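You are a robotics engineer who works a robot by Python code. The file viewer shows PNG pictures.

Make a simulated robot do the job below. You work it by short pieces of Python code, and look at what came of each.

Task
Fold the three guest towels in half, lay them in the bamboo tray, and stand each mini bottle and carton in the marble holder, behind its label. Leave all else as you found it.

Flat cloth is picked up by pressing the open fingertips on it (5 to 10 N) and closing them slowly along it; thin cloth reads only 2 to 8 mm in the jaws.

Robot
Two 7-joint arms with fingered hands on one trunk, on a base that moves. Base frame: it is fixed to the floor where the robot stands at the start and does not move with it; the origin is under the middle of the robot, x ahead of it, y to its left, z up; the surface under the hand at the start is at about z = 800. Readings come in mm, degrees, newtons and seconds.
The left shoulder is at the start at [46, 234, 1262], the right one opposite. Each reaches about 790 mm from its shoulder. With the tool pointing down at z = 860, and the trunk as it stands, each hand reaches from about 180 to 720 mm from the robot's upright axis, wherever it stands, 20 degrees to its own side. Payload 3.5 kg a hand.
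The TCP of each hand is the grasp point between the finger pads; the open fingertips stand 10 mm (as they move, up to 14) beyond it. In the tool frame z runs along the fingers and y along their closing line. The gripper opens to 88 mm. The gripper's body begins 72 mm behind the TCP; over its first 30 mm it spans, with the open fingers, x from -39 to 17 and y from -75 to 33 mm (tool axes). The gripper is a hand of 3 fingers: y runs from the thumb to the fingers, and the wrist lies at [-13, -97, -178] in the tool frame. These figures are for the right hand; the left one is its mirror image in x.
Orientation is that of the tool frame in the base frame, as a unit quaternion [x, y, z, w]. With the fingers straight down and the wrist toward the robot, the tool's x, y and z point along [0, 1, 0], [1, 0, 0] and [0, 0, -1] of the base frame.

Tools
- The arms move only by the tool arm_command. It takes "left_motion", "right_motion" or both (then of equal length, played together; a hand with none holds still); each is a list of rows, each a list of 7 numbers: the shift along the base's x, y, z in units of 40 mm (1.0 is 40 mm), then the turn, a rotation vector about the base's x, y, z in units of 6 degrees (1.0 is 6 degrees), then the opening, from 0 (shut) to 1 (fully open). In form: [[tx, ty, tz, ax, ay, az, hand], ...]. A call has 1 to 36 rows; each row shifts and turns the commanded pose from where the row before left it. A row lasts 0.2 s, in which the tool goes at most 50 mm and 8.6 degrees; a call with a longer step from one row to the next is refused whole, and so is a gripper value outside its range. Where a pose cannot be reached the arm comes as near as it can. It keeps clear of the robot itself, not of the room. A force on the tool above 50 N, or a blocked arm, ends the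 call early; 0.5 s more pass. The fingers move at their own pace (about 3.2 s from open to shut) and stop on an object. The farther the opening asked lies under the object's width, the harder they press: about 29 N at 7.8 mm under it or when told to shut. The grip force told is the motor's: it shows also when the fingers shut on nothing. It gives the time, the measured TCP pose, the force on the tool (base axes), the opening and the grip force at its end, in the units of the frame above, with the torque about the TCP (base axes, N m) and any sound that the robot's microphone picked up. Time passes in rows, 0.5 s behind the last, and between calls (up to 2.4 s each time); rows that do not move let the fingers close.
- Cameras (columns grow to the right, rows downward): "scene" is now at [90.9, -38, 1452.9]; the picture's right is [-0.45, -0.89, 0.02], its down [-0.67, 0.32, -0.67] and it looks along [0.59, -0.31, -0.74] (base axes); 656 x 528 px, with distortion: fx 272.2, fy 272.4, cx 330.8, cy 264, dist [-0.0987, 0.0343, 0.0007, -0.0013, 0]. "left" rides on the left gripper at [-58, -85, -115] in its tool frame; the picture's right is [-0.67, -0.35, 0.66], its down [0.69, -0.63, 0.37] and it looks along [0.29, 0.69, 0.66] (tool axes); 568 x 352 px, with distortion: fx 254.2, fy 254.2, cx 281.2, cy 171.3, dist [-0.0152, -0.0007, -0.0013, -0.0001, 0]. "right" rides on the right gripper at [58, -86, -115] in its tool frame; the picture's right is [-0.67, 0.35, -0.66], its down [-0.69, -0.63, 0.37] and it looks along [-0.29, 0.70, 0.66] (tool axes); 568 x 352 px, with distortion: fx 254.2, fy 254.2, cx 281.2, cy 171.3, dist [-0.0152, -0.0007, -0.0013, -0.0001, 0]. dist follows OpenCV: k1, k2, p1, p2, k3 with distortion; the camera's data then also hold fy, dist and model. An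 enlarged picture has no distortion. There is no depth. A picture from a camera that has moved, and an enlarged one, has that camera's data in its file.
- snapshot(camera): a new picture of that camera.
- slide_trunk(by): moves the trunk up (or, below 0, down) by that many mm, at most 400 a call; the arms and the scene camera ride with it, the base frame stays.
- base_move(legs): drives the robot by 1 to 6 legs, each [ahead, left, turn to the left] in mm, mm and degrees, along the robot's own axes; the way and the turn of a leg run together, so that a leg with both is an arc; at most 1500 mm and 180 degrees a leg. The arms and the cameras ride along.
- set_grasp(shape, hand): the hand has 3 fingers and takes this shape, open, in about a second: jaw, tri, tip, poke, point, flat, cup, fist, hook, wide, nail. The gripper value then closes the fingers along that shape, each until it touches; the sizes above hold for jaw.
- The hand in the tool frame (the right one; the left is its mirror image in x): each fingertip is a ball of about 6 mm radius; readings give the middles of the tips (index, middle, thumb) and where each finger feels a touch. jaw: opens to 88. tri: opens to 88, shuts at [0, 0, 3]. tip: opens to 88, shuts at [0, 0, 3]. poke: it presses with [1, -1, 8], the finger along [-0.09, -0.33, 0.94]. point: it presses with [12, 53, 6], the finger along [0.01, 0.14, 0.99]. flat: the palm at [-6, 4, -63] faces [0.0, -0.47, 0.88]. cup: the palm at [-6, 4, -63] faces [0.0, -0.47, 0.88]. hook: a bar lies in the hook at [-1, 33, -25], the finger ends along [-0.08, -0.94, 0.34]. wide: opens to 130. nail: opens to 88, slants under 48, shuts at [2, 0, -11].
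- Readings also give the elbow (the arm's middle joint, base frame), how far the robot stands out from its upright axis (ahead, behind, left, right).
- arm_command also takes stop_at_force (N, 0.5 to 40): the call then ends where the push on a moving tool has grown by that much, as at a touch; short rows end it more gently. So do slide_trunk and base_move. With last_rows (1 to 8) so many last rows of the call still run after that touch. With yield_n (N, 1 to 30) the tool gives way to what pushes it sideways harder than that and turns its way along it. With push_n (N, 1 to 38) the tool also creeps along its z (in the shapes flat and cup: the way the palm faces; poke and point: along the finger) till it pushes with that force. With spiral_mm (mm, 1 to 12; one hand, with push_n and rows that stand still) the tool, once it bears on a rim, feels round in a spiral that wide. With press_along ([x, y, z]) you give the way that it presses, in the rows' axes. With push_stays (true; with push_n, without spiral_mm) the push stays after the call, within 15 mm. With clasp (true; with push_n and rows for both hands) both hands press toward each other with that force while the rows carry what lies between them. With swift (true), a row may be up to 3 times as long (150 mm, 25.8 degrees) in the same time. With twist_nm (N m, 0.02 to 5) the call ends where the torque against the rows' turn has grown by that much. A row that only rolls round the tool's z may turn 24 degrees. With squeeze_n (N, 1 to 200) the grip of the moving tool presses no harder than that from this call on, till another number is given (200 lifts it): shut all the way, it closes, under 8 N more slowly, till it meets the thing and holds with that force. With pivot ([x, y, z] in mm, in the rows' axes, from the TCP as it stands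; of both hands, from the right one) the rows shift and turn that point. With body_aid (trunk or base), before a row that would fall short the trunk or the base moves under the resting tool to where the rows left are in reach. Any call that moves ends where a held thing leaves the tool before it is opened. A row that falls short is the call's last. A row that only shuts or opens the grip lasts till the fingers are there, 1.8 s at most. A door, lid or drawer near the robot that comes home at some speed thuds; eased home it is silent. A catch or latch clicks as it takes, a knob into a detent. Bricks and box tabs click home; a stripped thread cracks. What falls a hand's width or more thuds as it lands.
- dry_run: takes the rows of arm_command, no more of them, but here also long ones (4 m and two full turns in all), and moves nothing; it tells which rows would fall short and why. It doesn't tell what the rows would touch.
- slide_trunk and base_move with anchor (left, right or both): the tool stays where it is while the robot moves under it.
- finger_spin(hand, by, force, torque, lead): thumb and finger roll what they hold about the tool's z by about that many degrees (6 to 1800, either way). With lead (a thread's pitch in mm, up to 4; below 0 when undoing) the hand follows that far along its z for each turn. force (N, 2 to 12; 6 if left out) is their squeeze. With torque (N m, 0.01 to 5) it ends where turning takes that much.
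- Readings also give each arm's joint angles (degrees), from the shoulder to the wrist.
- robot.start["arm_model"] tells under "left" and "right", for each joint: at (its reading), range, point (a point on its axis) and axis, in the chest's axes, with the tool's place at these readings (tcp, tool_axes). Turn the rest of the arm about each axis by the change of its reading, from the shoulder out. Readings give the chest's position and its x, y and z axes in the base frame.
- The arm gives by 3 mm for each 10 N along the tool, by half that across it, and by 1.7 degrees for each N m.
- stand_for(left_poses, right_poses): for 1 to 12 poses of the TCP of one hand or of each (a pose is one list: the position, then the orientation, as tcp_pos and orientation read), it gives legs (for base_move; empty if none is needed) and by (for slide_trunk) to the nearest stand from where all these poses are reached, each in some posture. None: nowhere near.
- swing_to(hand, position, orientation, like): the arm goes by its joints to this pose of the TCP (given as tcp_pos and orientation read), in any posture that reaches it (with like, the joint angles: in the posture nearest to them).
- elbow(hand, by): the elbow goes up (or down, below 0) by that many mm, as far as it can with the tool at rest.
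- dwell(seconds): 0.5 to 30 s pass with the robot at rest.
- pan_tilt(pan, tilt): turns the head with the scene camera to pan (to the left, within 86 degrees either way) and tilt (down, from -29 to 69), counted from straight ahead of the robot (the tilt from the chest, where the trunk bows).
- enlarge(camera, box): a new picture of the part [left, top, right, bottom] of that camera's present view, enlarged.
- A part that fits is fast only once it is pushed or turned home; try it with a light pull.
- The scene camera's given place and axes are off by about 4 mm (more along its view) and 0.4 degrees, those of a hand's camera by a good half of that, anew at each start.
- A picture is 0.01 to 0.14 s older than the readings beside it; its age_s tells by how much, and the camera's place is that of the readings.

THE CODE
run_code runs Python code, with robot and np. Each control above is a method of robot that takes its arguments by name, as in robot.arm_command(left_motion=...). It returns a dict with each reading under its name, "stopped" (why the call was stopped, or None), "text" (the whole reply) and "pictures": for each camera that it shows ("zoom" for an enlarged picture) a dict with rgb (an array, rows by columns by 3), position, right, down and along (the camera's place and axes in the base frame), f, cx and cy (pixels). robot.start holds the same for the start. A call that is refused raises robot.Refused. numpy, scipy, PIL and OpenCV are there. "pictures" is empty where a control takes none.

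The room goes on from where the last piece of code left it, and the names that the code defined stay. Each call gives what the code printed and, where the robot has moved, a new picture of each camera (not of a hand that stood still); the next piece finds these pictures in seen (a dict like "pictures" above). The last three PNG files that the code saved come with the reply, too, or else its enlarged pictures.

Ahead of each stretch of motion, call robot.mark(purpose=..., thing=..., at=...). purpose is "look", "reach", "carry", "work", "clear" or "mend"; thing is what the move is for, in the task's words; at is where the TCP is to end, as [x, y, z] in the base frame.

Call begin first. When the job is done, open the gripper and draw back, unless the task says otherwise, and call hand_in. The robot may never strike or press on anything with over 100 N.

Request:
begin()

```text
The code runs in /workdir/runs/start0.
t: 0.0
left_tcp_pos: [553.9, -88.4, 1146.1]
left_orientation: [0.707, 0.707, -0.001, 0.001]
left_wrist_force: [0.0, 0.0, 0.0]
left_ft_torque: [0.0, 0.0, 0.0]
left_finger_gap: 87.7
left_grip_force: 0.2
left_shape: jaw
left_fingertips: [[-4.9, 49.9, 2.3], [9.1, 50.4, 3.3], [0.1, -49.7, 1.4]]
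left_joint angles: [98.5, 16.5, -68.1, 69.3, 89.5, -102.0, 104.3]
left_elbow: [344.0, 189.0, 1291.0]
right_tcp_pos: [263.9, -389.0, 997.9]
right_orientation: [0.707, 0.707, 0.0, 0.0]
right_wrist_force: [0.0, 0.0, 0.0]
right_ft_torque: [0.0, 0.0, 0.0]
right_finger_gap: 87.7
right_grip_force: 0.1
right_shape: jaw
right_fingertips: [[5.7, 49.1, 2.2], [-9.7, 50.7, 2.9], [0.6, -50.4, 1.3]]
right_joint angles: [-61.8, 83.7, 37.2, 143.4, 58.1, -50.3, 64.3]
right_elbow: [-71.0, -528.0, 1274.0]
trunk travel left (down, up): [-317.0, 137.0]
robot x, y, heading: [2.0, -1.2, 0.2]
stands out: [620.0, 230.0, 300.0, 600.0]
chest position: [-13.4, -1.3, 1245.4]
chest axes: [[0.9986, 0.0001, -0.0523], [0.0, 1.0, 0.001], [0.0523, -0.001, 0.9986]]
head pan, tilt: [-26.5, 45.5]
at 0 s; pictures: scene, right, left
```

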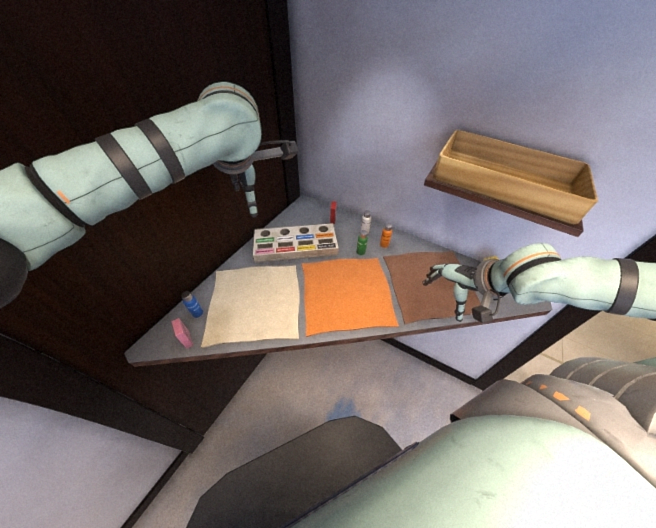

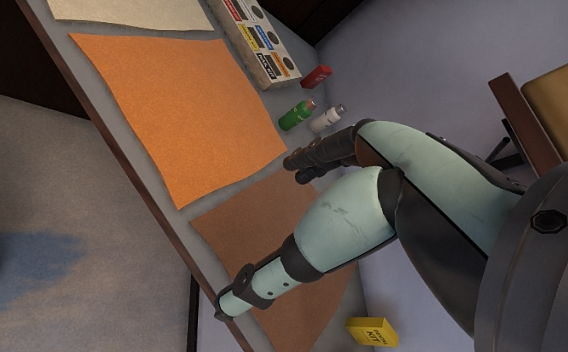

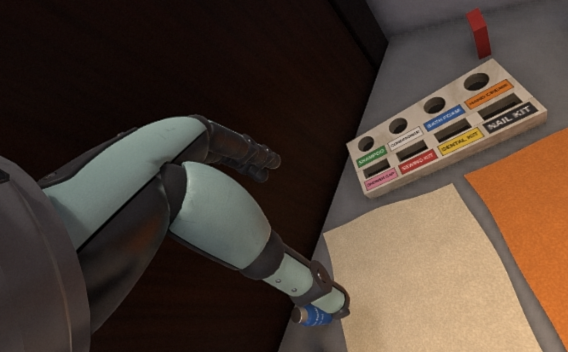

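```python
import numpy as np, cv2, json
from PIL import Image
print(robot.start.keys())
for k,v in robot.start['pictures'].items():
    print(k,{a:(b if a!='rgb' else b.shape) for a,b in v.items()})
print(robot.start['arm_model'])
z1=robot.enlarge(camera='scene',box=[230,180,410,290])
z2=robot.enlarge(camera='scene',box=[410,110,620,260])
z3=robot.enlarge(camera='scene',box=[110,240,320,380])
for z in (z1,z2,z3):
    print(z['text']); print({a:(b if a!='rgb' else b.shape) for a,b in z['pictures']['zoom'].items()})
```

```text
dict_keys(['stopped', 'text', 't', 'left_tcp_pos', 'left_orientation', 'left_wrist_force', 'left_ft_torque', 'left_finger_gap', 'left_grip_force', 'left_shape', 'left_fingertips', 'left_joint angles', 'left_elbow', 'right_tcp_pos', 'right_orientation', 'right_wrist_force', 'right_ft_torque', 'right_finger_gap', 'right_grip_force', 'right_shape', 'right_fingertips', 'right_joint angles', 'right_elbow', 'trunk travel left (down, up)', 'robot x, y, heading', 'stands out', 'chest position', 'chest axes', 'head pan, tilt', 'pictures', 'arm_model'])
scene {'position': array([  90.9,  -38. , 1452.9]), 'right': array([-0.4457, -0.8949,  0.0225]), 'down': array([-0.6737,  0.3188, -0.6667]), 'along': array([ 0.5894, -0.3122, -0.745 ]), 'f': 272.2, 'cx': 330.8, 'cy': 264.0, 'fy': 272.4, 'dist': array([-0.0987,  0.0343,  0.0007, -0.0013,  0.    ]), 'model': 'radial', 'age_s': 0.116, 'rgb': (528, 656, 3)}
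right {'position': array([ 180.1, -330.6, 1112.9]), 'right': array([ 0.3495, -0.6688,  0.6562]), 'down': array([-0.6276, -0.6872, -0.366 ]), 'along': array([ 0.6958, -0.2839, -0.6598]), 'f': 254.2, 'cx': 281.2, 'cy': 171.3, 'fy': 254.2, 'dist': array([-0.0152, -0.0007, -0.0013, -0.0001,  0.    ]), 'model': 'radial', 'age_s': 0.124, 'rgb': (352, 568, 3)}
left {'position': array([ 467. , -147. , 1261.1]), 'right': array([-0.347 , -0.6711, -0.6551]), 'down': array([-0.6307,  0.6839, -0.3666]), 'along': array([ 0.6941,  0.286 , -0.6606]), 'f': 254.2, 'cx': 281.2, 'cy': 171.3, 'fy': 254.2, 'dist': array([-0.0152, -0.0007, -0.0013, -0.0001,  0.    ]), 'model': 'radial', 'age_s': 0.132, 'rgb': (352, 568, 3)}
{'left': {'at': [98.5, 16.55, -68.08, 69.26, 89.45, -102.0, 104.32], 'range': [[-66.0, 170.0], [-23.0, 147.0], [-147.0, 147.0], [2.0, 144.0], [-164.0, 164.0], [-164.0, 164.0], [-172.0, 172.0]], 'point': [[39.0, 174.3, -2.2], [58.7, 234.9, 19.6], [148.0, 230.0, 32.1], [354.6, 189.8, 63.6], [408.4, 111.7, 77.8], [464.5, -72.9, 101.5], [499.9, -73.0, 59.4]], 'axis': [[0.0002, -0.9556, -0.2946], [-0.1487, -0.2913, 0.945], [-0.9888, 0.0543, -0.1389], [0.1339, -0.0864, -0.9872], [-0.2888, 0.9495, -0.1223], [-0.9642, 0.2131, -0.1578], [-0.6436, 0.002, 0.7654]], 'slides': [False, False, False, False, False, False, False], 'tcp': [570.7, -86.1, -70.8], 'tool_axes': [[-0.0006, 1.0, -0.0031], [0.9986, 0.0007, 0.0534], [0.0534, -0.0031, -0.9986]]}, 'right': {'at': [-61.84, 83.68, 37.18, 143.37, 58.06, -50.32, 64.27], 'range': [[-66.0, 170.0], [-23.0, 147.0], [-147.0, 147.0], [2.0, 144.0], [-164.0, 164.0], [-164.0, 164.0], [-172.0, 172.0]], 'point': [[39.0, -171.8, -1.9], [21.4, -236.0, 8.2], [-10.4, -320.2, 16.5], [-59.5, -527.0, 25.8], [27.5, -502.7, -6.5], [182.7, -399.3, -61.3], [218.1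, -399.4, -103.4]], 'axis': [[-0.0003, -0.955, 0.2965], [-0.4726, 0.2614, 0.8416], [-0.3518, -0.9316, 0.0918], [0.3582, -0.0433, 0.9327], [0.7984, 0.5322, -0.2819], [0.9191, -0.375, 0.1208], [0.6441, -0.0017, -0.765]], 'slides': [False, False, False, False, False, False, False], 'tcp': [289.0, -387.0, -233.7], 'tool_axes': [[-0.0006, 1.0, -0.0027], [0.9985, 0.0007, 0.054], [0.054, -0.0027, -0.9985]]}}
3.57 times; it has an f, cx and cy of its own
{'position': array([  90.9,  -38. , 1452.9]), 'right': array([-0.4457, -0.8949,  0.0225]), 'down': array([-0.6737,  0.3188, -0.6667]), 'along': array([ 0.5894, -0.3122, -0.745 ]), 'f': 972.3, 'cx': 367.5, 'cy': 369.8, 'age_s': 0.116, 'rgb': (527, 656, 3)}
2.81 times; it has an f, cx and cy of its own
{'position': array([  90.9,  -38. , 1452.9]), 'right': array([-0.4457, -0.8949,  0.0225]), 'down': array([-0.6737,  0.3188, -0.6667]), 'along': array([ 0.5894, -0.3122, -0.745 ]), 'f': 766.1, 'cx': -225.1, 'cy': 503.2, 'age_s': 0.116, 'rgb': (527, 656, 3)}
2.93 times; it has an f, cx and cy of its own
{'position': array([  90.9,  -38. , 1452.9]), 'right': array([-0.4457, -0.8949,  0.0225]), 'down': array([-0.6737,  0.3188, -0.6667]), 'along': array([ 0.5894, -0.3122, -0.745 ]), 'f': 798.1, 'cx': 687.6, 'cy': 120.4, 'age_s': 0.116, 'rgb': (527, 656, 3)}
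at 0 s; pictures: 002_zoom.png, 003_zoom.png, 004_zoom.png
```

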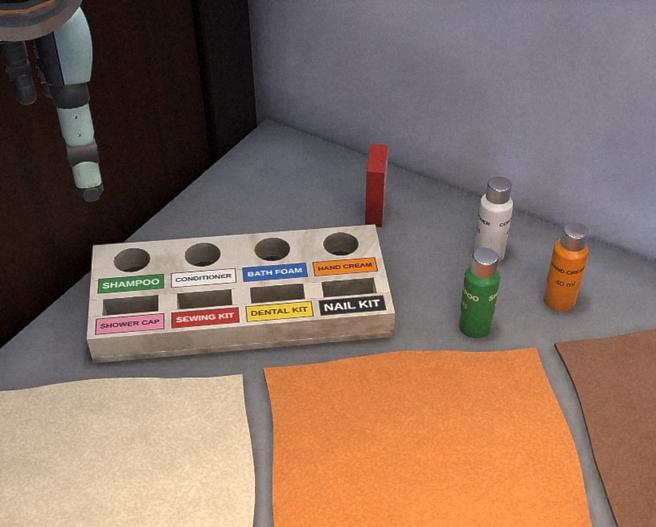

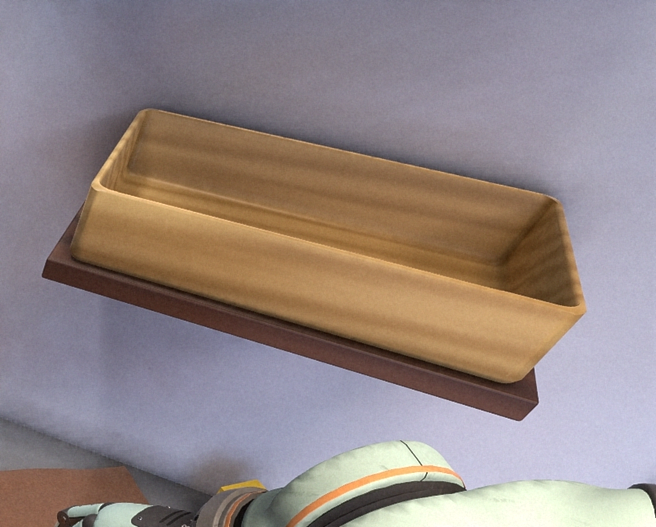

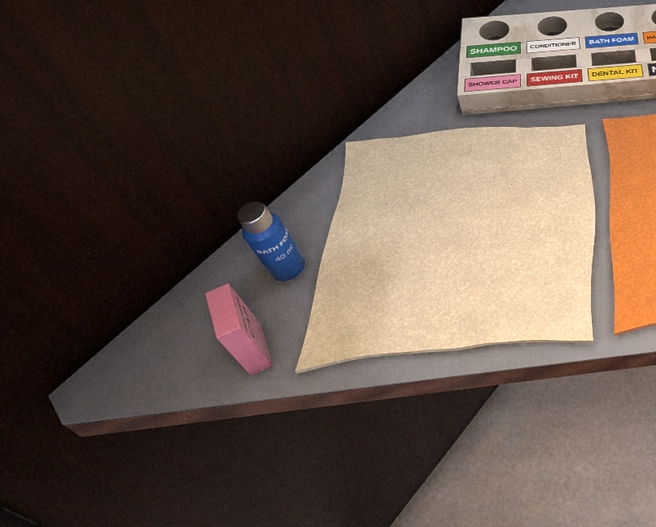

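```python
from scipy.spatial.transform import Rotation as Rot
np.set_printoptions(precision=1,suppress=True,linewidth=150)
def ray(p,u,v):
    fx=p['f']; fy=p.get('fy',fx)
    if 'dist' in p and p['dist'] is not None:
        K=np.array([[fx,0,p['cx']],[0,fy,p['cy']],[0,0,1.]])
        q=cv2.undistortPointsIter(np.array([[[u,v]]],float),K,np.array(p['dist'],float),None,None,(cv2.TERM_CRITERIA_COUNT|cv2.TERM_CRITERIA_EPS,50,1e-9))[0,0]
    else:
        q=[(u-p['cx'])/fx,(v-p['cy'])/fy]
    d=np.array(p['right'])*q[0]+np.array(p['down'])*q[1]+np.array(p['along'])
    return np.array(p['position'],float),d/np.linalg.norm(d)
def onz(p,u,v,z):
    o,d=ray(p,u,v); return o+d*(z-o[2])/d[2]
def proj(p,X):
    X=np.atleast_2d(np.array(X,float))-np.array(p['position'])
    x=X@np.array(p['right']);y=X@np.array(p['down']);z=X@np.array(p['along'])
    x=x/z;y=y/z
    fx=p['f']; fy=p.get('fy',fx)
    if 'dist' in p and p['dist'] is not None:
        k1,k2,p1,p2,k3=p['dist']; r2=x*x+y*y; s=1+k1*r2+k2*r2**2+k3*r2**3
        x,y=x*s+2*p1*x*y+p2*(r2+2*x*x), y*s+p1*(r2+2*y*y)+2*p2*x*y
    return np.squeeze(np.stack([x*fx+p['cx'],y*fy+p['cy']],-1))
def tri(*obs):
    A=np.zeros((3,3));b=np.zeros(3);L=[]
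    for p,u,v in obs:
        o,d=ray(p,u,v);M=np.eye(3)-np.outer(d,d);A+=M;b+=M@o;L.append((o,M))
    X=np.linalg.solve(A,b)
    return X,[round(float(np.linalg.norm(M@(X-o))),1) for o,M in L]
S0=robot.start['pictures']
Z1,Z2,Z3=[z['pictures']['zoom'] for z in (z1,z2,z3)]
ZL=robot.enlarge(camera='left',box=[330,0,568,210])['pictures']['zoom']
ZR=robot.enlarge(camera='right',box=[200,0,400,160])['pictures']['zoom']
ZR2=robot.enlarge(camera='right',box=[250,230,450,352])['pictures']['zoom']
```

```text
at 0 s; pictures: 005_zoom.png, 006_zoom.png, 007_zoom.png
```

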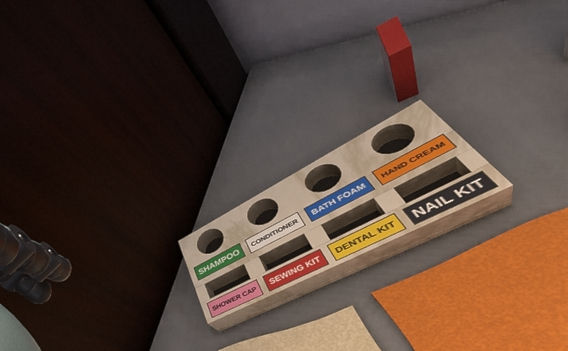

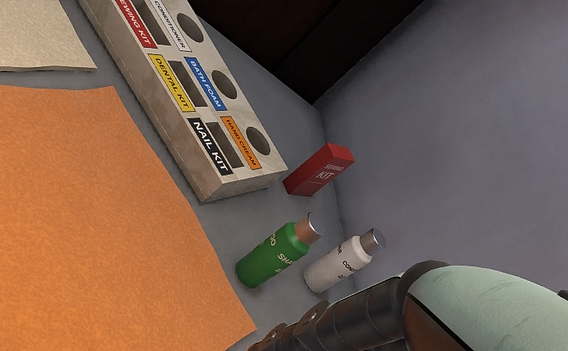

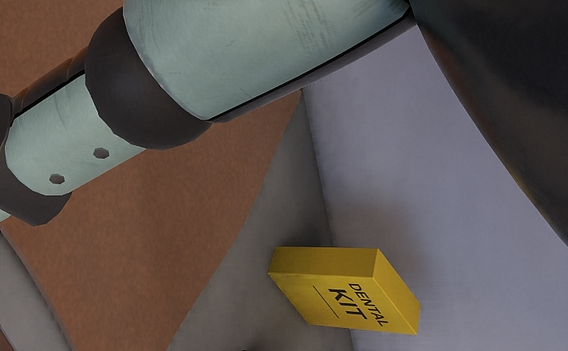

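```python
print('cream BR',tri((Z1,242,375),(ZL,354,306),(ZR,97,70)))
print('orange BL',tri((Z1,265,368),(ZL,372,293),(ZR,115,87)))
print('orange BR',tri((Z1,538,348),(ZR,257,328)))
print('holder BL',tri((Z1,93,244),(ZL,179,241)))
print('holder BR',tri((Z1,376,225),(ZL,421,100),(ZR,288,169)))
print('holder FR',tri((Z1,394,314),(ZL,513,185),(ZR,223,182)))
print('holder FL',tri((Z1,88,339),(ZL,208,322)))
print('holder FR bottom',tri((Z1,394,336),(ZL,511,204),(ZR,201,204)))
print('corner',tri((Z1,265,118),(ZL,250,63),(ZR,320,112)))
# top view mosaic
def ortho(p,z,x0,x1,y0,y1,s=1.0):
    xs=np.arange(x1,x0,-1/s); ys=np.arange(y1,y0,-1/s)
    X,Y=np.meshgrid(xs,ys,indexing='ij')
    P=np.stack([X.ravel(),Y.ravel(),np.full(X.size,z)],-1)
    uv=proj(p,P).reshape(X.shape+(2,)).astype(np.float32)
    dep=((P-p['position'])@p['along']).reshape(X.shape)
    rr=np.linalg.norm(P-p['position'],axis=1).reshape(X.shape)
    uv[dep<0.35*rr]=-10
    return cv2.remap(p['rgb'],uv[...,0],uv[...,1],cv2.INTER_CUBIC)
def grid(im,x1,y1,s,step=100):
    im=im.copy();h,w=im.shape[:2]
    for x in np.arange(np.floor(x1/step)*step,x1-h/s,-step):
        r=int(round((x1-x)*s));cv2.line(im,(0,r),(w,r),(0,255,255),1);cv2.putText(im,'x%d'%x,(2,r-2),0,0.4,(255,255,0),1)
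    for y in np.arange(np.floor(y1/step)*step,y1-w/s,-step):
        c=int(round((y1-y)*s));cv2.line(im,(c,0),(c,h),(0,255,255),1);cv2.putText(im,'y%d'%y,(c+2,12),0,0.4,(255,255,0),1)
    return im
im=grid(ortho(S0['scene'],800,-100,950,-900,400,0.9),950,400,0.9)
Image.fromarray(im).save('top.png')
```

```text
cream BR (array([ 636.6, -202.1,  812.8]), [2.4, 0.3, 2.6])
orange BL (array([ 634.4, -221.8,  815.7]), [2.6, 1.4, 1.8])
orange BR (array([ 546.9, -449.5,  820.5]), [3.0, 3.0])
holder BL (array([ 810.2, -127.9,  857.2]), [0.6, 0.6])
holder BR (array([ 738.8, -381.6,  842.1]), [3.6, 1.4, 3.8])
holder FR (array([ 623.1, -342.7,  842.5]), [1.9, 1.4, 2.7])
holder FL (array([705.7, -91. , 846.2]), [1.4, 1.4])
holder FR bottom (array([ 624.2, -344.1,  810.1]), [3.4, 0.9, 3.9])
corner (array([1005.3, -373.5,  804.7]), [3.2, 2.2, 4.0])
at 0 s; pictures: top.png
```

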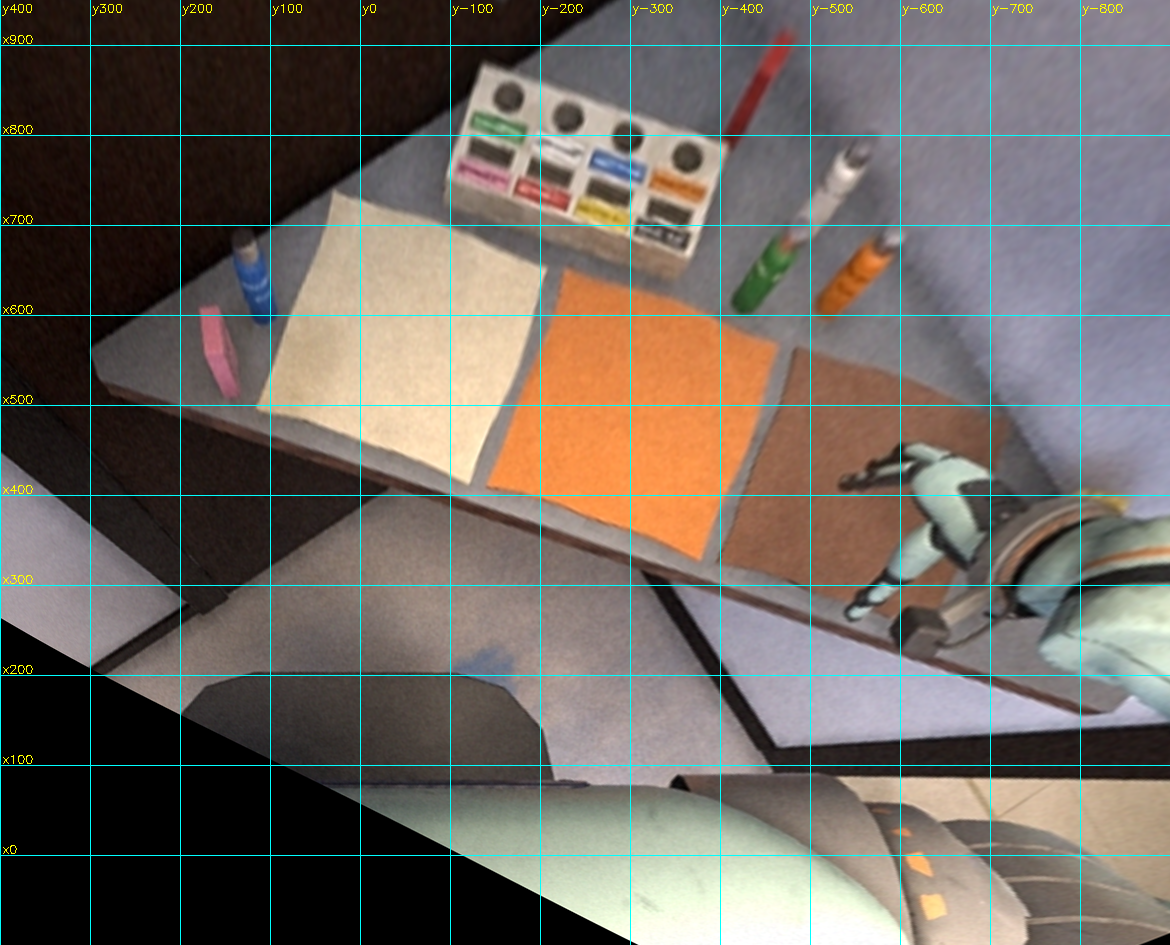

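```python
ZR3=robot.enlarge(camera='right',box=[430,40,568,200])['pictures']['zoom']
Z4=robot.enlarge(camera='scene',box=[410,120,520,210])['pictures']['zoom']
Z5=robot.enlarge(camera='scene',box=[430,230,656,400])['pictures']['zoom']
```

```text
at 0 s; pictures: 008_zoom.png, 009_zoom.png, 010_zoom.png
```

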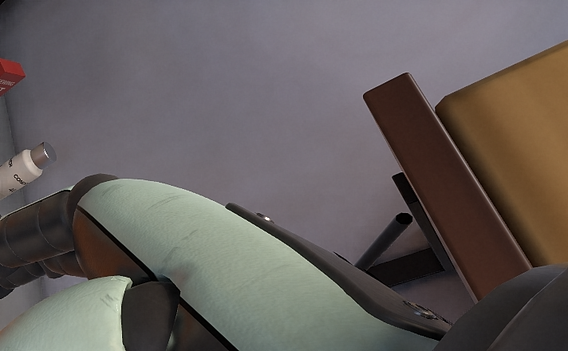

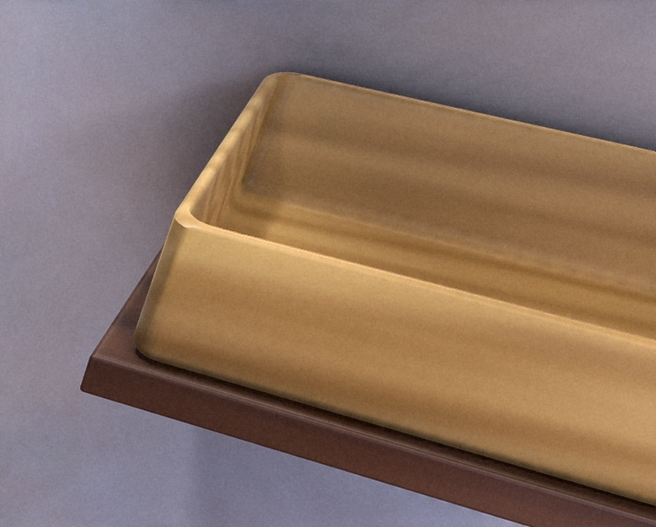

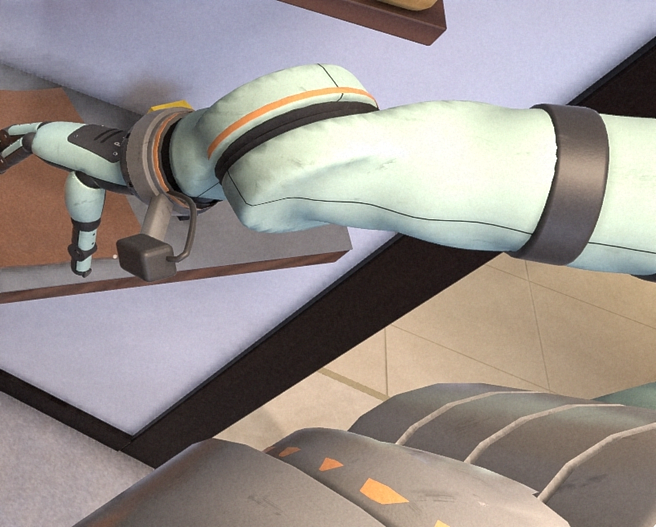

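```python
print('shelf FL top',tri((Z4,91,357),(ZR3,408,72)))
print('shelf FL bot',tri((Z4,80,390),(ZR3,363,95)))
print('tray FL bot',tri((Z4,136,352),(ZR3,437,107)))
for zc in (805,810,815):
    print(zc,'counter front',onz(Z3,64,426,zc),onz(Z3,656,353,zc),onz(Z5,352,250,zc),'left end',onz(Z3,49,396,zc),'corner',onz(Z1,265,118,zc),'rightwall',onz(Z1,656,262,zc),onz(Z5,346,226,zc))
for zs in (1130,1150,1170):
    print(zs,'shelf',onz(Z2,48,259,zs),onz(Z2,538,403,zs))
```

```text
shelf FL top (array([ 483.8, -481.3, 1133.1]), [1.9, 1.9])
shelf FL bot (array([ 485. , -482.2, 1116.4]), [2.0, 2.0])
tray FL bot (array([ 476.5, -499. , 1135.4]), [1.4, 1.4])
805 counter front [523.5 286.1 805. ] [ 373.9 -164.7  805. ] [ 154.6 -826.1  805. ] left end [556.3 297.3 805. ] corner [1005.  -376.7  805. ] rightwall [ 609.5 -635.8  805. ] [ 177.2 -849.9  805. ]
810 counter front [520.2 283.6 810. ] [ 371.7 -163.7  810. ] [ 154.1 -820.   810. ] left end [552.7 294.7 810. ] corner [ 998.  -374.1  810. ] rightwall [ 605.5 -631.2  810. ] [ 176.5 -843.6  810. ]
815 counter front [516.9 281.1 815. ] [ 369.6 -162.7  815. ] [ 153.6 -813.9  815. ] left end [549.1 292.1 815. ] corner [ 990.9 -371.4  815. ] rightwall [ 601.5 -626.6  815. ] [ 175.8 -837.4  815. ]
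1130 shelf [ 488.2 -489.2 1130. ] [ 209.6 -670.8 1130. ]
1150 shelf [ 463.6 -461.2 1150. ] [ 202.2 -631.7 1150. ]
1170 shelf [ 439.  -433.3 1170. ] [ 194.9 -592.5 1170. ]
at 0 s; pictures: none, as the robot has not moved
```

```python
ZT=811
th=np.radians(-18.3); A_=np.array([np.cos(th),np.sin(th),0]); L_=np.array([-np.sin(th),np.cos(th),0]); UP=np.array([0,0,1.])
tw=np.radians(33.3); U_=np.array([np.cos(tw),np.sin(tw),0]); N_=np.array([-np.sin(tw),np.cos(tw),0]); C0=np.array([998,-374,0.])
cf=lambda X: np.array([X@A_,X@L_,X[2]])
wf=lambda X: np.array([(X-C0)@U_,(X-C0)@N_,X[2]])
fc=lambda a,l,z: a*A_+l*L_+z*UP
fw=lambda u,n,z: C0+u*U_+n*N_+z*UP
for nm,uv in dict(BL=(346,142),BR=(584,125),FR=(592,340),FL=(296,373),Bm=(465,127),Fm=(450,349),Lm=(327,250),Rm=(594,225)).items():
    X=onz(Z3,*uv,ZT+3);print('cream',nm,X,cf(X))
def vert(p,uvb,uvt,zb=ZT):
    B=onz(p,*uvb,zb);o,d=ray(p,*uvt);t=((B-o)[:2]@d[:2])/(d[:2]@d[:2]);T=o+t*d
    return B,T
for nm,p,b,t in [('blue',Z3,(288,266),(251,212)),('green',Z1,(475,325),(486,256)),('orange',Z1,(559,300),(576,230)),('white',Z1,(490,251),(499,184)),('pinkcorner',Z3,(250,374),(222,337))]:
    B,T=vert(p,b,t);print(nm,B,T,cf(B),wf(B))
print('blue tri',tri((Z3,251,212),(S0['left'],295,316)))
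print('green tri',tri((Z1,486,256),(ZR,314,224)))
print('white tri',tri((Z1,499,184),(ZR,379,238)))
sc=S0['scene']
for nm,uv in dict(leftframe1=(203,437),leftframe2=(185,456),leftfloor=(125,527),leftdoorfloor=(264,354),rightframe=(483,391),rightfloor=(412,340)).items():
    X=onz(sc,*uv,0);print(nm,X,wf(X))
for zt in (1200,1210,1220):
    print(zt,[wf(onz(Z2,*uv,zt)) for uv in [(91,187),(142,107),(559,197),(588,312)]])
print('tray bottom',[wf(onz(Z2,*uv,1134)) for uv in [(71,260),(520,385)]])
ZC=robot.enlarge(camera='scene',box=[165,280,225,355])['pictures']['zoom']
ZO=robot.enlarge(camera='scene',box=[290,235,490,345])['pictures']['zoom']
```

```text
cream BL [720.9  27.7 814. ] [675.8 252.7 814. ]
cream BR [ 637.7 -203.   814. ] [669.2   7.5 814. ]
cream FR [ 404.8 -118.5  814. ] [421.5  14.6 814. ]
cream FL [483.9 112.5 814. ] [424.1 258.8 814. ]
cream Bm [688.7 -88.6 814. ] [681.7 132.1 814. ]
cream Fm [449.5  -7.1 814. ] [429.  134.4 814. ]
cream Lm [595.1  68.5 814. ] [543.5 251.9 814. ]
cream Rm [ 514.3 -164.6  814. ] [540.    5.2 814. ]
blue [595.2 103.9 811. ] [594.9 104.7 896.9] [532.4 285.5 811. ] [-74.3 620.6 811. ]
green [ 606. -422.  811.] [ 605.6 -422.5  896. ] [ 707.8 -210.4  811. ] [-354.   175.1  811. ]
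orange [ 600.5 -511.8  811. ] [ 600.2 -512.2  897.3] [ 730.9 -297.4  811. ] [-407.9  103.   811. ]
white [ 688.9 -488.7  811. ] [ 689.7 -487.8  893.6] [ 807.5 -247.7  811. ] [-321.3   73.8  811. ]
pinkcorner [501.3 147.3 811. ] [502.4 145.  873.2] [429.7 297.3 811. ] [-128.9  708.4  811. ]
blue tri (array([589.2, 103.7, 904.8]), [1.4, 1.4])
green tri (array([ 601.4, -417.3,  897. ]), [3.9, 3.9])
white tri (array([ 684.9, -482.3,  896. ]), [2.7, 2.7])
leftframe1 [525.5 375.5   0. ] [ 16.6 885.8   0. ]
leftframe2 [482.7 463.7   0. ] [ 29.2 983.1   0. ]
leftfloor [345.3 701.1   0. ] [  44.7 1256.9    0. ]
leftdoorfloor [798.5 -11.9   0. ] [ 32.  412.1   0. ]
rightframe [  88.7 -975.     0. ] [-1090.     -3.1     0. ]
rightfloor [ 503.2 -811.2    0. ] [-653.6  -93.7    0. ]
1200 [array([-505.1,  199.6, 1200. ]), array([-503.6,   28.9, 1200. ]), array([-800.1,   27.1, 1200. ]), array([-801.1,  196.4, 1200. ])]
1210 [array([-507.8,  222.5, 1210. ]), array([-506.3,   58.6, 1210. ]), array([-791.2,   56.8, 1210. ]), array([-792.1,  219.5, 1210. ])]
1220 [array([-510.5,  245.4, 1220. ]), array([-509.1,   88.2, 1220. ]), array([-782.2,   86.6, 1220. ]), array([-783.1,  242.5, 1220. ])]
tray bottom [array([-506.5,  182.5, 1134. ]), array([-809.7,  176.2, 1134. ])]
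at 0 s; pictures: 011_zoom.png, 012_zoom.png
```

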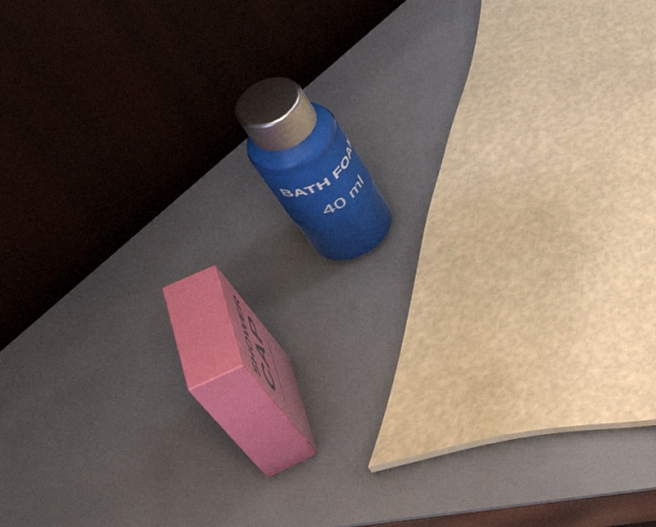

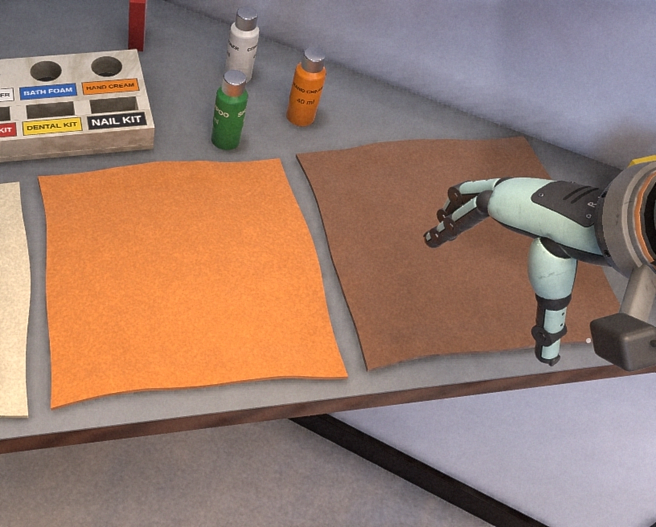

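```python
def gam(im,g=0.45): return (255*(im/255.)**g).astype(np.uint8)
Image.fromarray(cv2.resize(gam(S0['scene']['rgb']),None,fx=1.6,fy=1.6,interpolation=cv2.INTER_CUBIC)).save('b.png')
R0=Rot.from_quat([0.70711,0.70711,0,0])
def Rt(yaw,pitch=0,roll=0):
    # yaw: heading of tool y; pitch>0: fingers point forward; roll>0: about heading axis
    return Rot.from_euler('z',yaw,degrees=True)*Rot.from_euler('x',roll,degrees=True)*Rot.from_euler('y',-pitch,degrees=True)*R0
def pose(p,R): return [float(x) for x in p]+[float(x) for x in R.as_quat()]
ST=robot.start
def rows_to(p0,R0_,p1,R1,g,n=1):
    d=(np.array(p1)-np.array(p0))/40/n; r=(R1*R0_.inv()).as_rotvec(degrees=True)/6/n
    return [[*map(float,d),*map(float,r),g]]*n
pl=fc(551,217,815);pr=fc(551,35,815)
r=robot.dry_run(left_motion=rows_to(ST['left_tcp_pos'],Rot.from_quat(ST['left_orientation']),pl,Rt(-18.3),1),right_motion=rows_to(ST['right_tcp_pos'],Rot.from_quat(ST['right_orientation']),pr,Rt(-18.3),1))
print(r)
for z in (1160,1330):
  for pit in (0,20):
    print(z,pit,robot.stand_for(left_poses=[pose(fw(-655+92,60,z),Rt(-56.7,pit))],right_poses=[pose(fw(-655-92,60,z),Rt(-56.7,pit))])['text'])
```

```text
{'stopped': None, 'text': 'every row is in reach\nleft fingertips at the last pose, as now bent (base frame): [[635.0, 14.0, 813.0], [641.0, 27.0, 812.0], [543.0, 50.0, 814.0]]\nright fingertips at the last pose, as now bent (base frame): [[581.0, -149.0, 813.0], [578.0, -163.0, 812.0], [486.0, -123.0, 813.0]]', 'every row is in reach': '', 'left fingertips at the last pose, as now bent (base frame)': [[635.0, 14.0, 813.0], [641.0, 27.0, 812.0], [543.0, 50.0, 814.0]], 'right fingertips at the last pose, as now bent (base frame)': [[581.0, -149.0, 813.0], [578.0, -163.0, 812.0], [486.0, -123.0, 813.0]], 'pictures':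 {}}
1160 0 legs: [[75.0, -375.0, 0.0], [0.0, 0.0, -15.0]]
by: 0.0
1160 20 legs: [[0.0, -375.0, 0.0], [0.0, 0.0, -15.0]]
by: 0.0
1330 0 legs: [[75.0, -450.0, 0.0], [0.0, 0.0, -15.0]]
by: 100.0
1330 20 legs: [[75.0, -375.0, 0.0], [0.0, 0.0, -15.0]]
by: 0.0
at 0 s; pictures: scene, b.png
```

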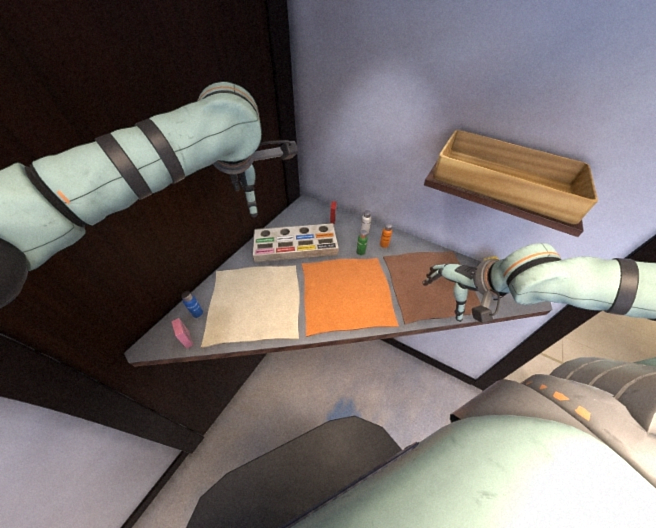

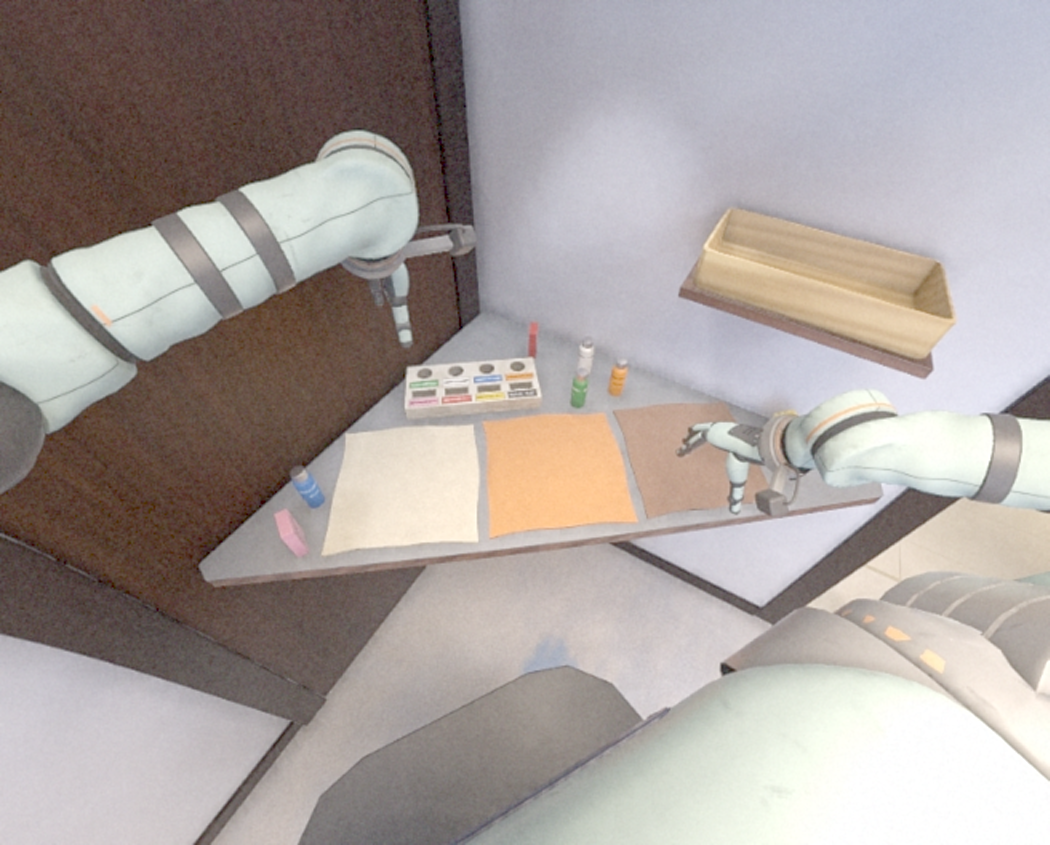

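```python
for z in (200,300,400,600):
    print(z,[onz(sc,*uv,z)[:2] for uv in [(188,527),(200,497),(230,470),(327,420),(355,417),(383,427),(401,448)]])
AM=robot.start['arm_model']
def chestT(r):
    return np.array(r['chest position']),np.array(r['chest axes']).T
def fk(side,q,cp,cR):
    m=AM[side];R=np.eye(3);t=np.zeros(3);pts=[]
    for i in range(7):
        ax=np.array(m['axis'][i]);ax=ax/np.linalg.norm(ax);p=np.array(m['point'][i])
        pts.append(R@p+t)
        Ri=Rot.from_rotvec(ax*np.radians(q[i]-m['at'][i])).as_matrix()
        t=R@(p-Ri@p)+t;R=R@Ri
    tcp=R@np.array(m['tcp'])+t;TR=R@np.array(m['tool_axes']).T
    return cp+cR@tcp,cR@TR,np.array([cp+cR@p for p in pts])
cp,cR=chestT(ST)
for s in ('left','right'):
    p,R,pts=fk(s,ST[s+'_joint angles'],cp,cR);print(s,p,pts, np.linalg.norm(np.diff(pts,axis=0),axis=1))
from scipy.optimize import least_squares
def ik(side,p,R,q0,cp,cR,w=0.02,extra=None):
    rg=np.array(AM[side]['range']);q0=np.clip(q0,rg[:,0]+3.1,rg[:,1]-3.1)
    def f(q):
        pp,RR,pts=fk(side,q,cp,cR)
        e=[pp-p,4*(Rot.from_matrix(RR)*R.inv()).as_rotvec(degrees=True),w*(q-q0)]
        if extra: e.append(np.atleast_1d(extra(pts)))
        return np.concatenate(e)
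    s=least_squares(f,q0,bounds=(rg[:,0]+3,rg[:,1]-3))
    return s.x,np.linalg.norm(s.fun[:6])
for s,P in (('left',pl),('right',pr)):
    q=np.array(ST[s+'_joint angles']);p0=np.array(ST[s+'_tcp_pos']);Ra=Rot.from_quat(ST[s+'_orientation'])
    for t in np.linspace(0.1,1,10):
        q,e=ik(s,p0+(P-p0)*t,Rot.from_rotvec((Rt(-18.3)*Ra.inv()).as_rotvec()*t)*Ra,q,cp,cR)
    print(s,q,e,fk(s,q,cp,cR)[2][3],wf(fk(s,q,cp,cR)[2][3]))
```

```text
200 [array([214. , 411.8]), array([276.5, 363.2]), array([310. , 246.5]), array([ 309.1, -161. ]), array([ 267.1, -271.4]), array([ 180.9, -356.1]), array([  83.1, -378.8])]
300 [array([204.2, 375.9]), array([261.7, 331.2]), array([292.5, 223.8]), array([ 291.7, -151.2]), array([ 253.1, -252.7]), array([ 173.7, -330.7]), array([  83.7, -351.6])]
400 [array([194.3, 340. ]), array([246.9, 299.1]), array([275., 201.]), array([ 274.3, -141.3]), array([ 239. , -234.1]), array([ 166.5, -305.3]), array([  84.3, -324.4])]
600 [array([174.7, 268.2]), array([217.2, 235.1]), array([240.1, 155.6]), array([ 239.5, -121.7]), array([ 210.9, -196.9]), array([ 152.1, -254.5]), array([  85.6, -270. ])]
left [ 552.2  -87.8 1144.4] [[  25.4  173.  1241.3]
 [  46.2  233.6 1262.1]
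 [ 136.1  228.6 1269.9]
 [ 344.   188.2 1290.5]
 [ 398.4  110.  1301.7]
 [ 455.3  -74.7 1322.2]
 [ 488.4  -74.8 1278.2]] [ 67.3  90.3 212.8  95.9 194.4  55. ]
right [ 263.2 -387.6  996.8] [[  25.4 -173.1 1241.3]
 [   8.4 -237.3 1252.2]
 [ -22.9 -321.5 1262.1]
 [ -71.3 -528.4 1273.7]
 [  13.9 -503.9 1237. ]
 [ 165.9 -400.3 1174.4]
 [ 199.1 -400.3 1130.6]] [ 67.3  90.4 212.8  95.9 194.4  55. ]
left [ 65.7  18.7 -82.   52.9  55.5 -43.2  62.4] 0.004624581369048938 [ 314.2  253.1 1116.2] [-227.3  899.5 1116.2]
right [-63.  144.   38.6 121.4  42.  -34.  134.5] 244.5347046493868 [ 198.8 -437.  1376.3] [-702.5  386.2 1376.3]
at 0 s; pictures: none, as the robot has not moved
```

```python
from scipy.spatial.transform import Slerp
from scipy.interpolate import PchipInterpolator, CubicSpline
LAST=dict(robot.start); PICS=[]
def upd(r,show=True):
    for k,v in r.items():
        if k not in ('pictures',): LAST[k]=v
    if show:
        print('t',r.get('t'),'stopped:',r['stopped'])
        for s in ('left','right'):
            if s+'_tcp_pos' in r:
                print(' ',s,r[s+'_tcp_pos'],'ypr',ypr(Rot.from_quat(r[s+'_orientation'])),'F',r.get(s+'_wrist_force'),'gap',r.get(s+'_finger_gap'),'grip',r.get(s+'_grip_force'),'elbow',r.get(s+'_elbow'),'q',r.get(s+'_joint angles'))
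        known=set(robot.start.keys())
        for k,v in r.items():
            if k not in known: print('   ',k,':',v)
    return r
def ypr(R):
    e=(R*R0.inv()).as_euler('ZXY',degrees=True);return np.array([e[0],-e[2],e[1]])
def cur(s): return np.array(LAST[s+'_tcp_pos'],float),Rot.from_quat(LAST[s+'_orientation'])
GR={'left':1.0,'right':1.0}
def dense(s,wps,start=None,M=400):
    p0,Ra=start if start else cur(s)
    P=[p0];Rs=[Ra];G=[GR[s]]
    for w in wps:
        P.append(np.array(w[0],float));Rs.append(w[1] if len(w)>1 and w[1] is not None else Rs[-1]);G.append(w[2] if len(w)>2 and w[2] is not None else G[-1])
    return np.array(P),Rs,np.array(G)
def plan(paths,v=40,w=7.0,nmin=2,ease=True,starts=None,n=None):
    D={s:dense(s,wp,(starts or {}).get(s)) for s,wp in paths.items()}
    K=len(next(iter(D.values()))[0])
    seg=np.zeros(K-1)
    for s,(P,Rs,G) in D.items():
        for i in range(K-1):
            seg[i]=max(seg[i],np.linalg.norm(P[i+1]-P[i])/v,np.degrees((Rs[i+1]*Rs[i].inv()).magnitude())/w,1e-3)
    T=np.concatenate([[0],np.cumsum(seg)])
    N=n or max(nmin,int(np.ceil(T[-1]+(2 if ease else 0))))
    while True:
        wt=np.ones(N)
        if ease and N>=4: wt[0]=wt[-1]=0.35;wt[1]=wt[-2]=0.75
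        ts=np.concatenate([[0],np.cumsum(wt)])/wt.sum()*T[-1];ts[-1]=T[-1]
        out={};ok=True
        for s,(P,Rs,G) in D.items():
            pp=PchipInterpolator(T,P)(ts) if K>2 else P[0]+np.outer(ts/T[-1],P[1]-P[0])
            rr=Slerp(T,Rot.concatenate(Rs))(np.clip(ts,0,T[-1]));gg=np.interp(ts,T,G)
            rows=[]
            for i in range(N):
                d=pp[i+1]-pp[i];rv=(rr[i+1]*rr[i].inv()).as_rotvec(degrees=True)
                if np.linalg.norm(d)>49.5 or np.linalg.norm(rv)>8.5: ok=False
                rows.append([*map(float,d/40),*map(float,rv/6),float(np.clip(gg[i+1],0,1))])
            out[s+'_motion']=rows
        if ok: return out
        N+=1
def dry(m):
    r=robot.dry_run(**m);return r['text']
def run(m,show=True,**kw):
    N=len(next(iter(m.values())));r=None
    for i in range(0,N,36):
        r=robot.arm_command(**{k:v[i:i+36] for k,v in m.items()},**kw)
        for k,v in m.items(): GR[k.split('_')[0]]=v[min(i+35,N-1)][6]
        upd(r,show)
        if r['stopped']: break
    return r
def go(paths,v=40,w=7.0,n=None,ease=True,check=True,**kw):
    m=plan(paths,v,w,n=n,ease=ease)
    if check and len(next(iter(m.values())))<=36:
        t=dry(m)
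        if not t.startswith('every row is in reach'):
            print('NOT RUN:',t);raise RuntimeError('dry run')
    return run(m,**kw)
RC=Rt(-18.3)
m=plan({'left':[(fc(551,215,915),RC,0.7)],'right':[(fc(551,35,915),RC,0.7)]},v=35)
print(len(m['left_motion']),dry(m))
if dry(m).startswith('every'):
    robot.mark(purpose='reach',thing='cream guest towel',at=list(map(float,fc(551,215,815))))
    r=run(m);print(r['text'])
```

```text
13 every row is in reach
left fingertips at the last pose, as now bent (base frame): [[635.0, 12.0, 913.0], [640.0, 25.0, 912.0], [542.0, 48.0, 914.0]]
right fingertips at the last pose, as now bent (base frame): [[581.0, -149.0, 912.0], [578.0, -162.0, 911.0], [485.0, -123.0, 913.0]]
t 4.0 stopped: None
  left [590.6, 32.4, 915.2] ypr [-18.  -0.   0.] F [0.1, -0.4, 0.2] gap 62.2 grip 0.0 elbow [326.0, 293.0, 1157.0] q [70.2, 28.2, -74.4, 71.6, 62.1, -60.5, 68.1]
  right [533.4, -138.7, 914.4] ypr [-18.4   0.1  -0.3] F [-0.9, 0.4, -2.1] gap 63.6 grip 0.1 elbow [257.0, -342.0, 1063.0] q [45.5, 30.4, -46.9, 94.3, 50.3, -107.0, 105.9]
    left joints allow a turn about the tool's z of : [70.0, -80.0]
    right joints allow a turn about the tool's z of : [80.0, -150.0]
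t: 4.0
left_tcp_pos: [590.6, 32.4, 915.2]
left_orientation: [0.809, 0.588, 0.0, 0.0]
left_wrist_force: [0.1, -0.4, 0.2]
left_ft_torque: [-0.1, 0.1, 0.01]
left_finger_gap: 62.2
left_grip_force: 0.0
left_shape: jaw
left_fingertips: [[-4.7, 35.8, 2.6], [9.4, 36.5, 2.9], [-0.3, -36.9, 3.3]]
left_joint angles: [70.2, 28.2, -74.4, 71.6, 62.1, -60.5, 68.1]
left_elbow: [326.0, 293.0, 1157.0]
right_tcp_pos: [533.4, -138.7, 914.4]
right_orientation: [0.811, 0.585, -0.002, 0.002]
right_wrist_force: [-0.9, 0.4, -2.1]
right_ft_torque: [-0.06, -0.29, -0.01]
right_finger_gap: 63.6
right_grip_force: 0.1
right_shape: jaw
right_fingertips: [[5.0, 36.7, 2.9], [-8.5, 36.8, 2.9], [-0.3, -37.8, 2.9]]
right_joint angles: [45.5, 30.4, -46.9, 94.3, 50.3, -107.0, 105.9]
right_elbow: [257.0, -342.0, 1063.0]
left joints allow a turn about the tool's z of: [70.0, -80.0]
right joints allow a turn about the tool's z of: [80.0, -150.0]
trunk travel left (down, up): [-317.0, 137.0]
robot x, y, heading: [2.0, -1.2, 0.2]
stands out: [650.0, 230.0, 360.0, 420.0]
chest position: [-12.4, -0.2, 1245.5]
chest axes: [[0.9986, 0.0, -0.053], [0.0, 1.0, 0.0002], [0.053, -0.0002, 0.9986]]
head pan, tilt: [-26.5, 45.5]
at 4 s; pictures: scene, right, left
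```

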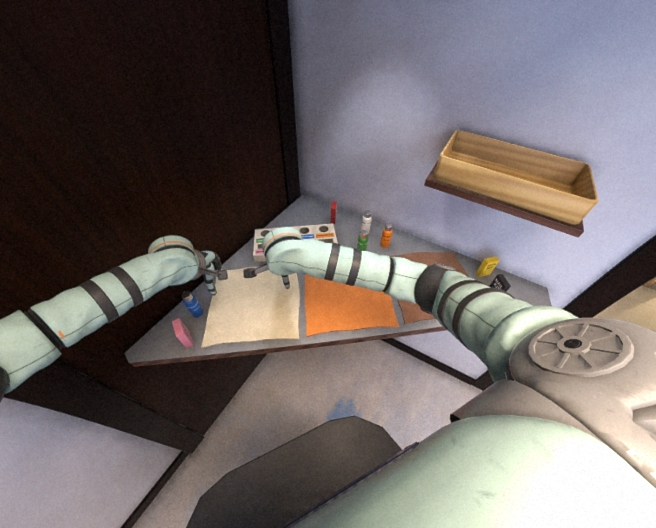

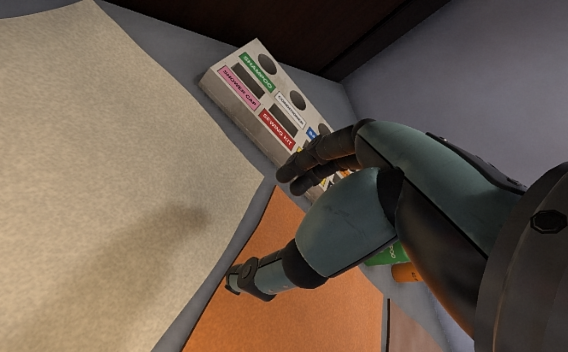

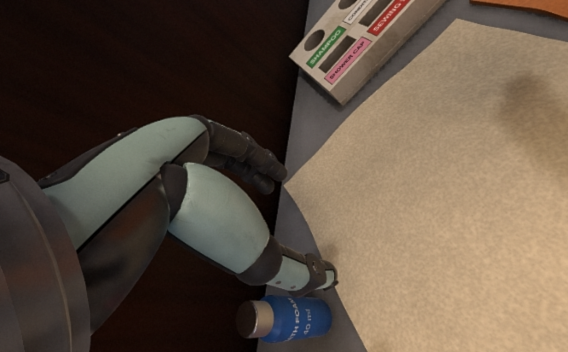

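```python
P1=dict(seen)
def zoom(cam,box): return robot.enlarge(camera=cam,box=box)['pictures']['zoom']
ZL1=zoom('left',[260,0,500,200]); ZR1=zoom('right',[170,20,370,200]); ZK=zoom('scene',[455,240,535,305])
```

```text
at 4 s; pictures: 023_zoom.png, 024_zoom.png, 025_zoom.png
```

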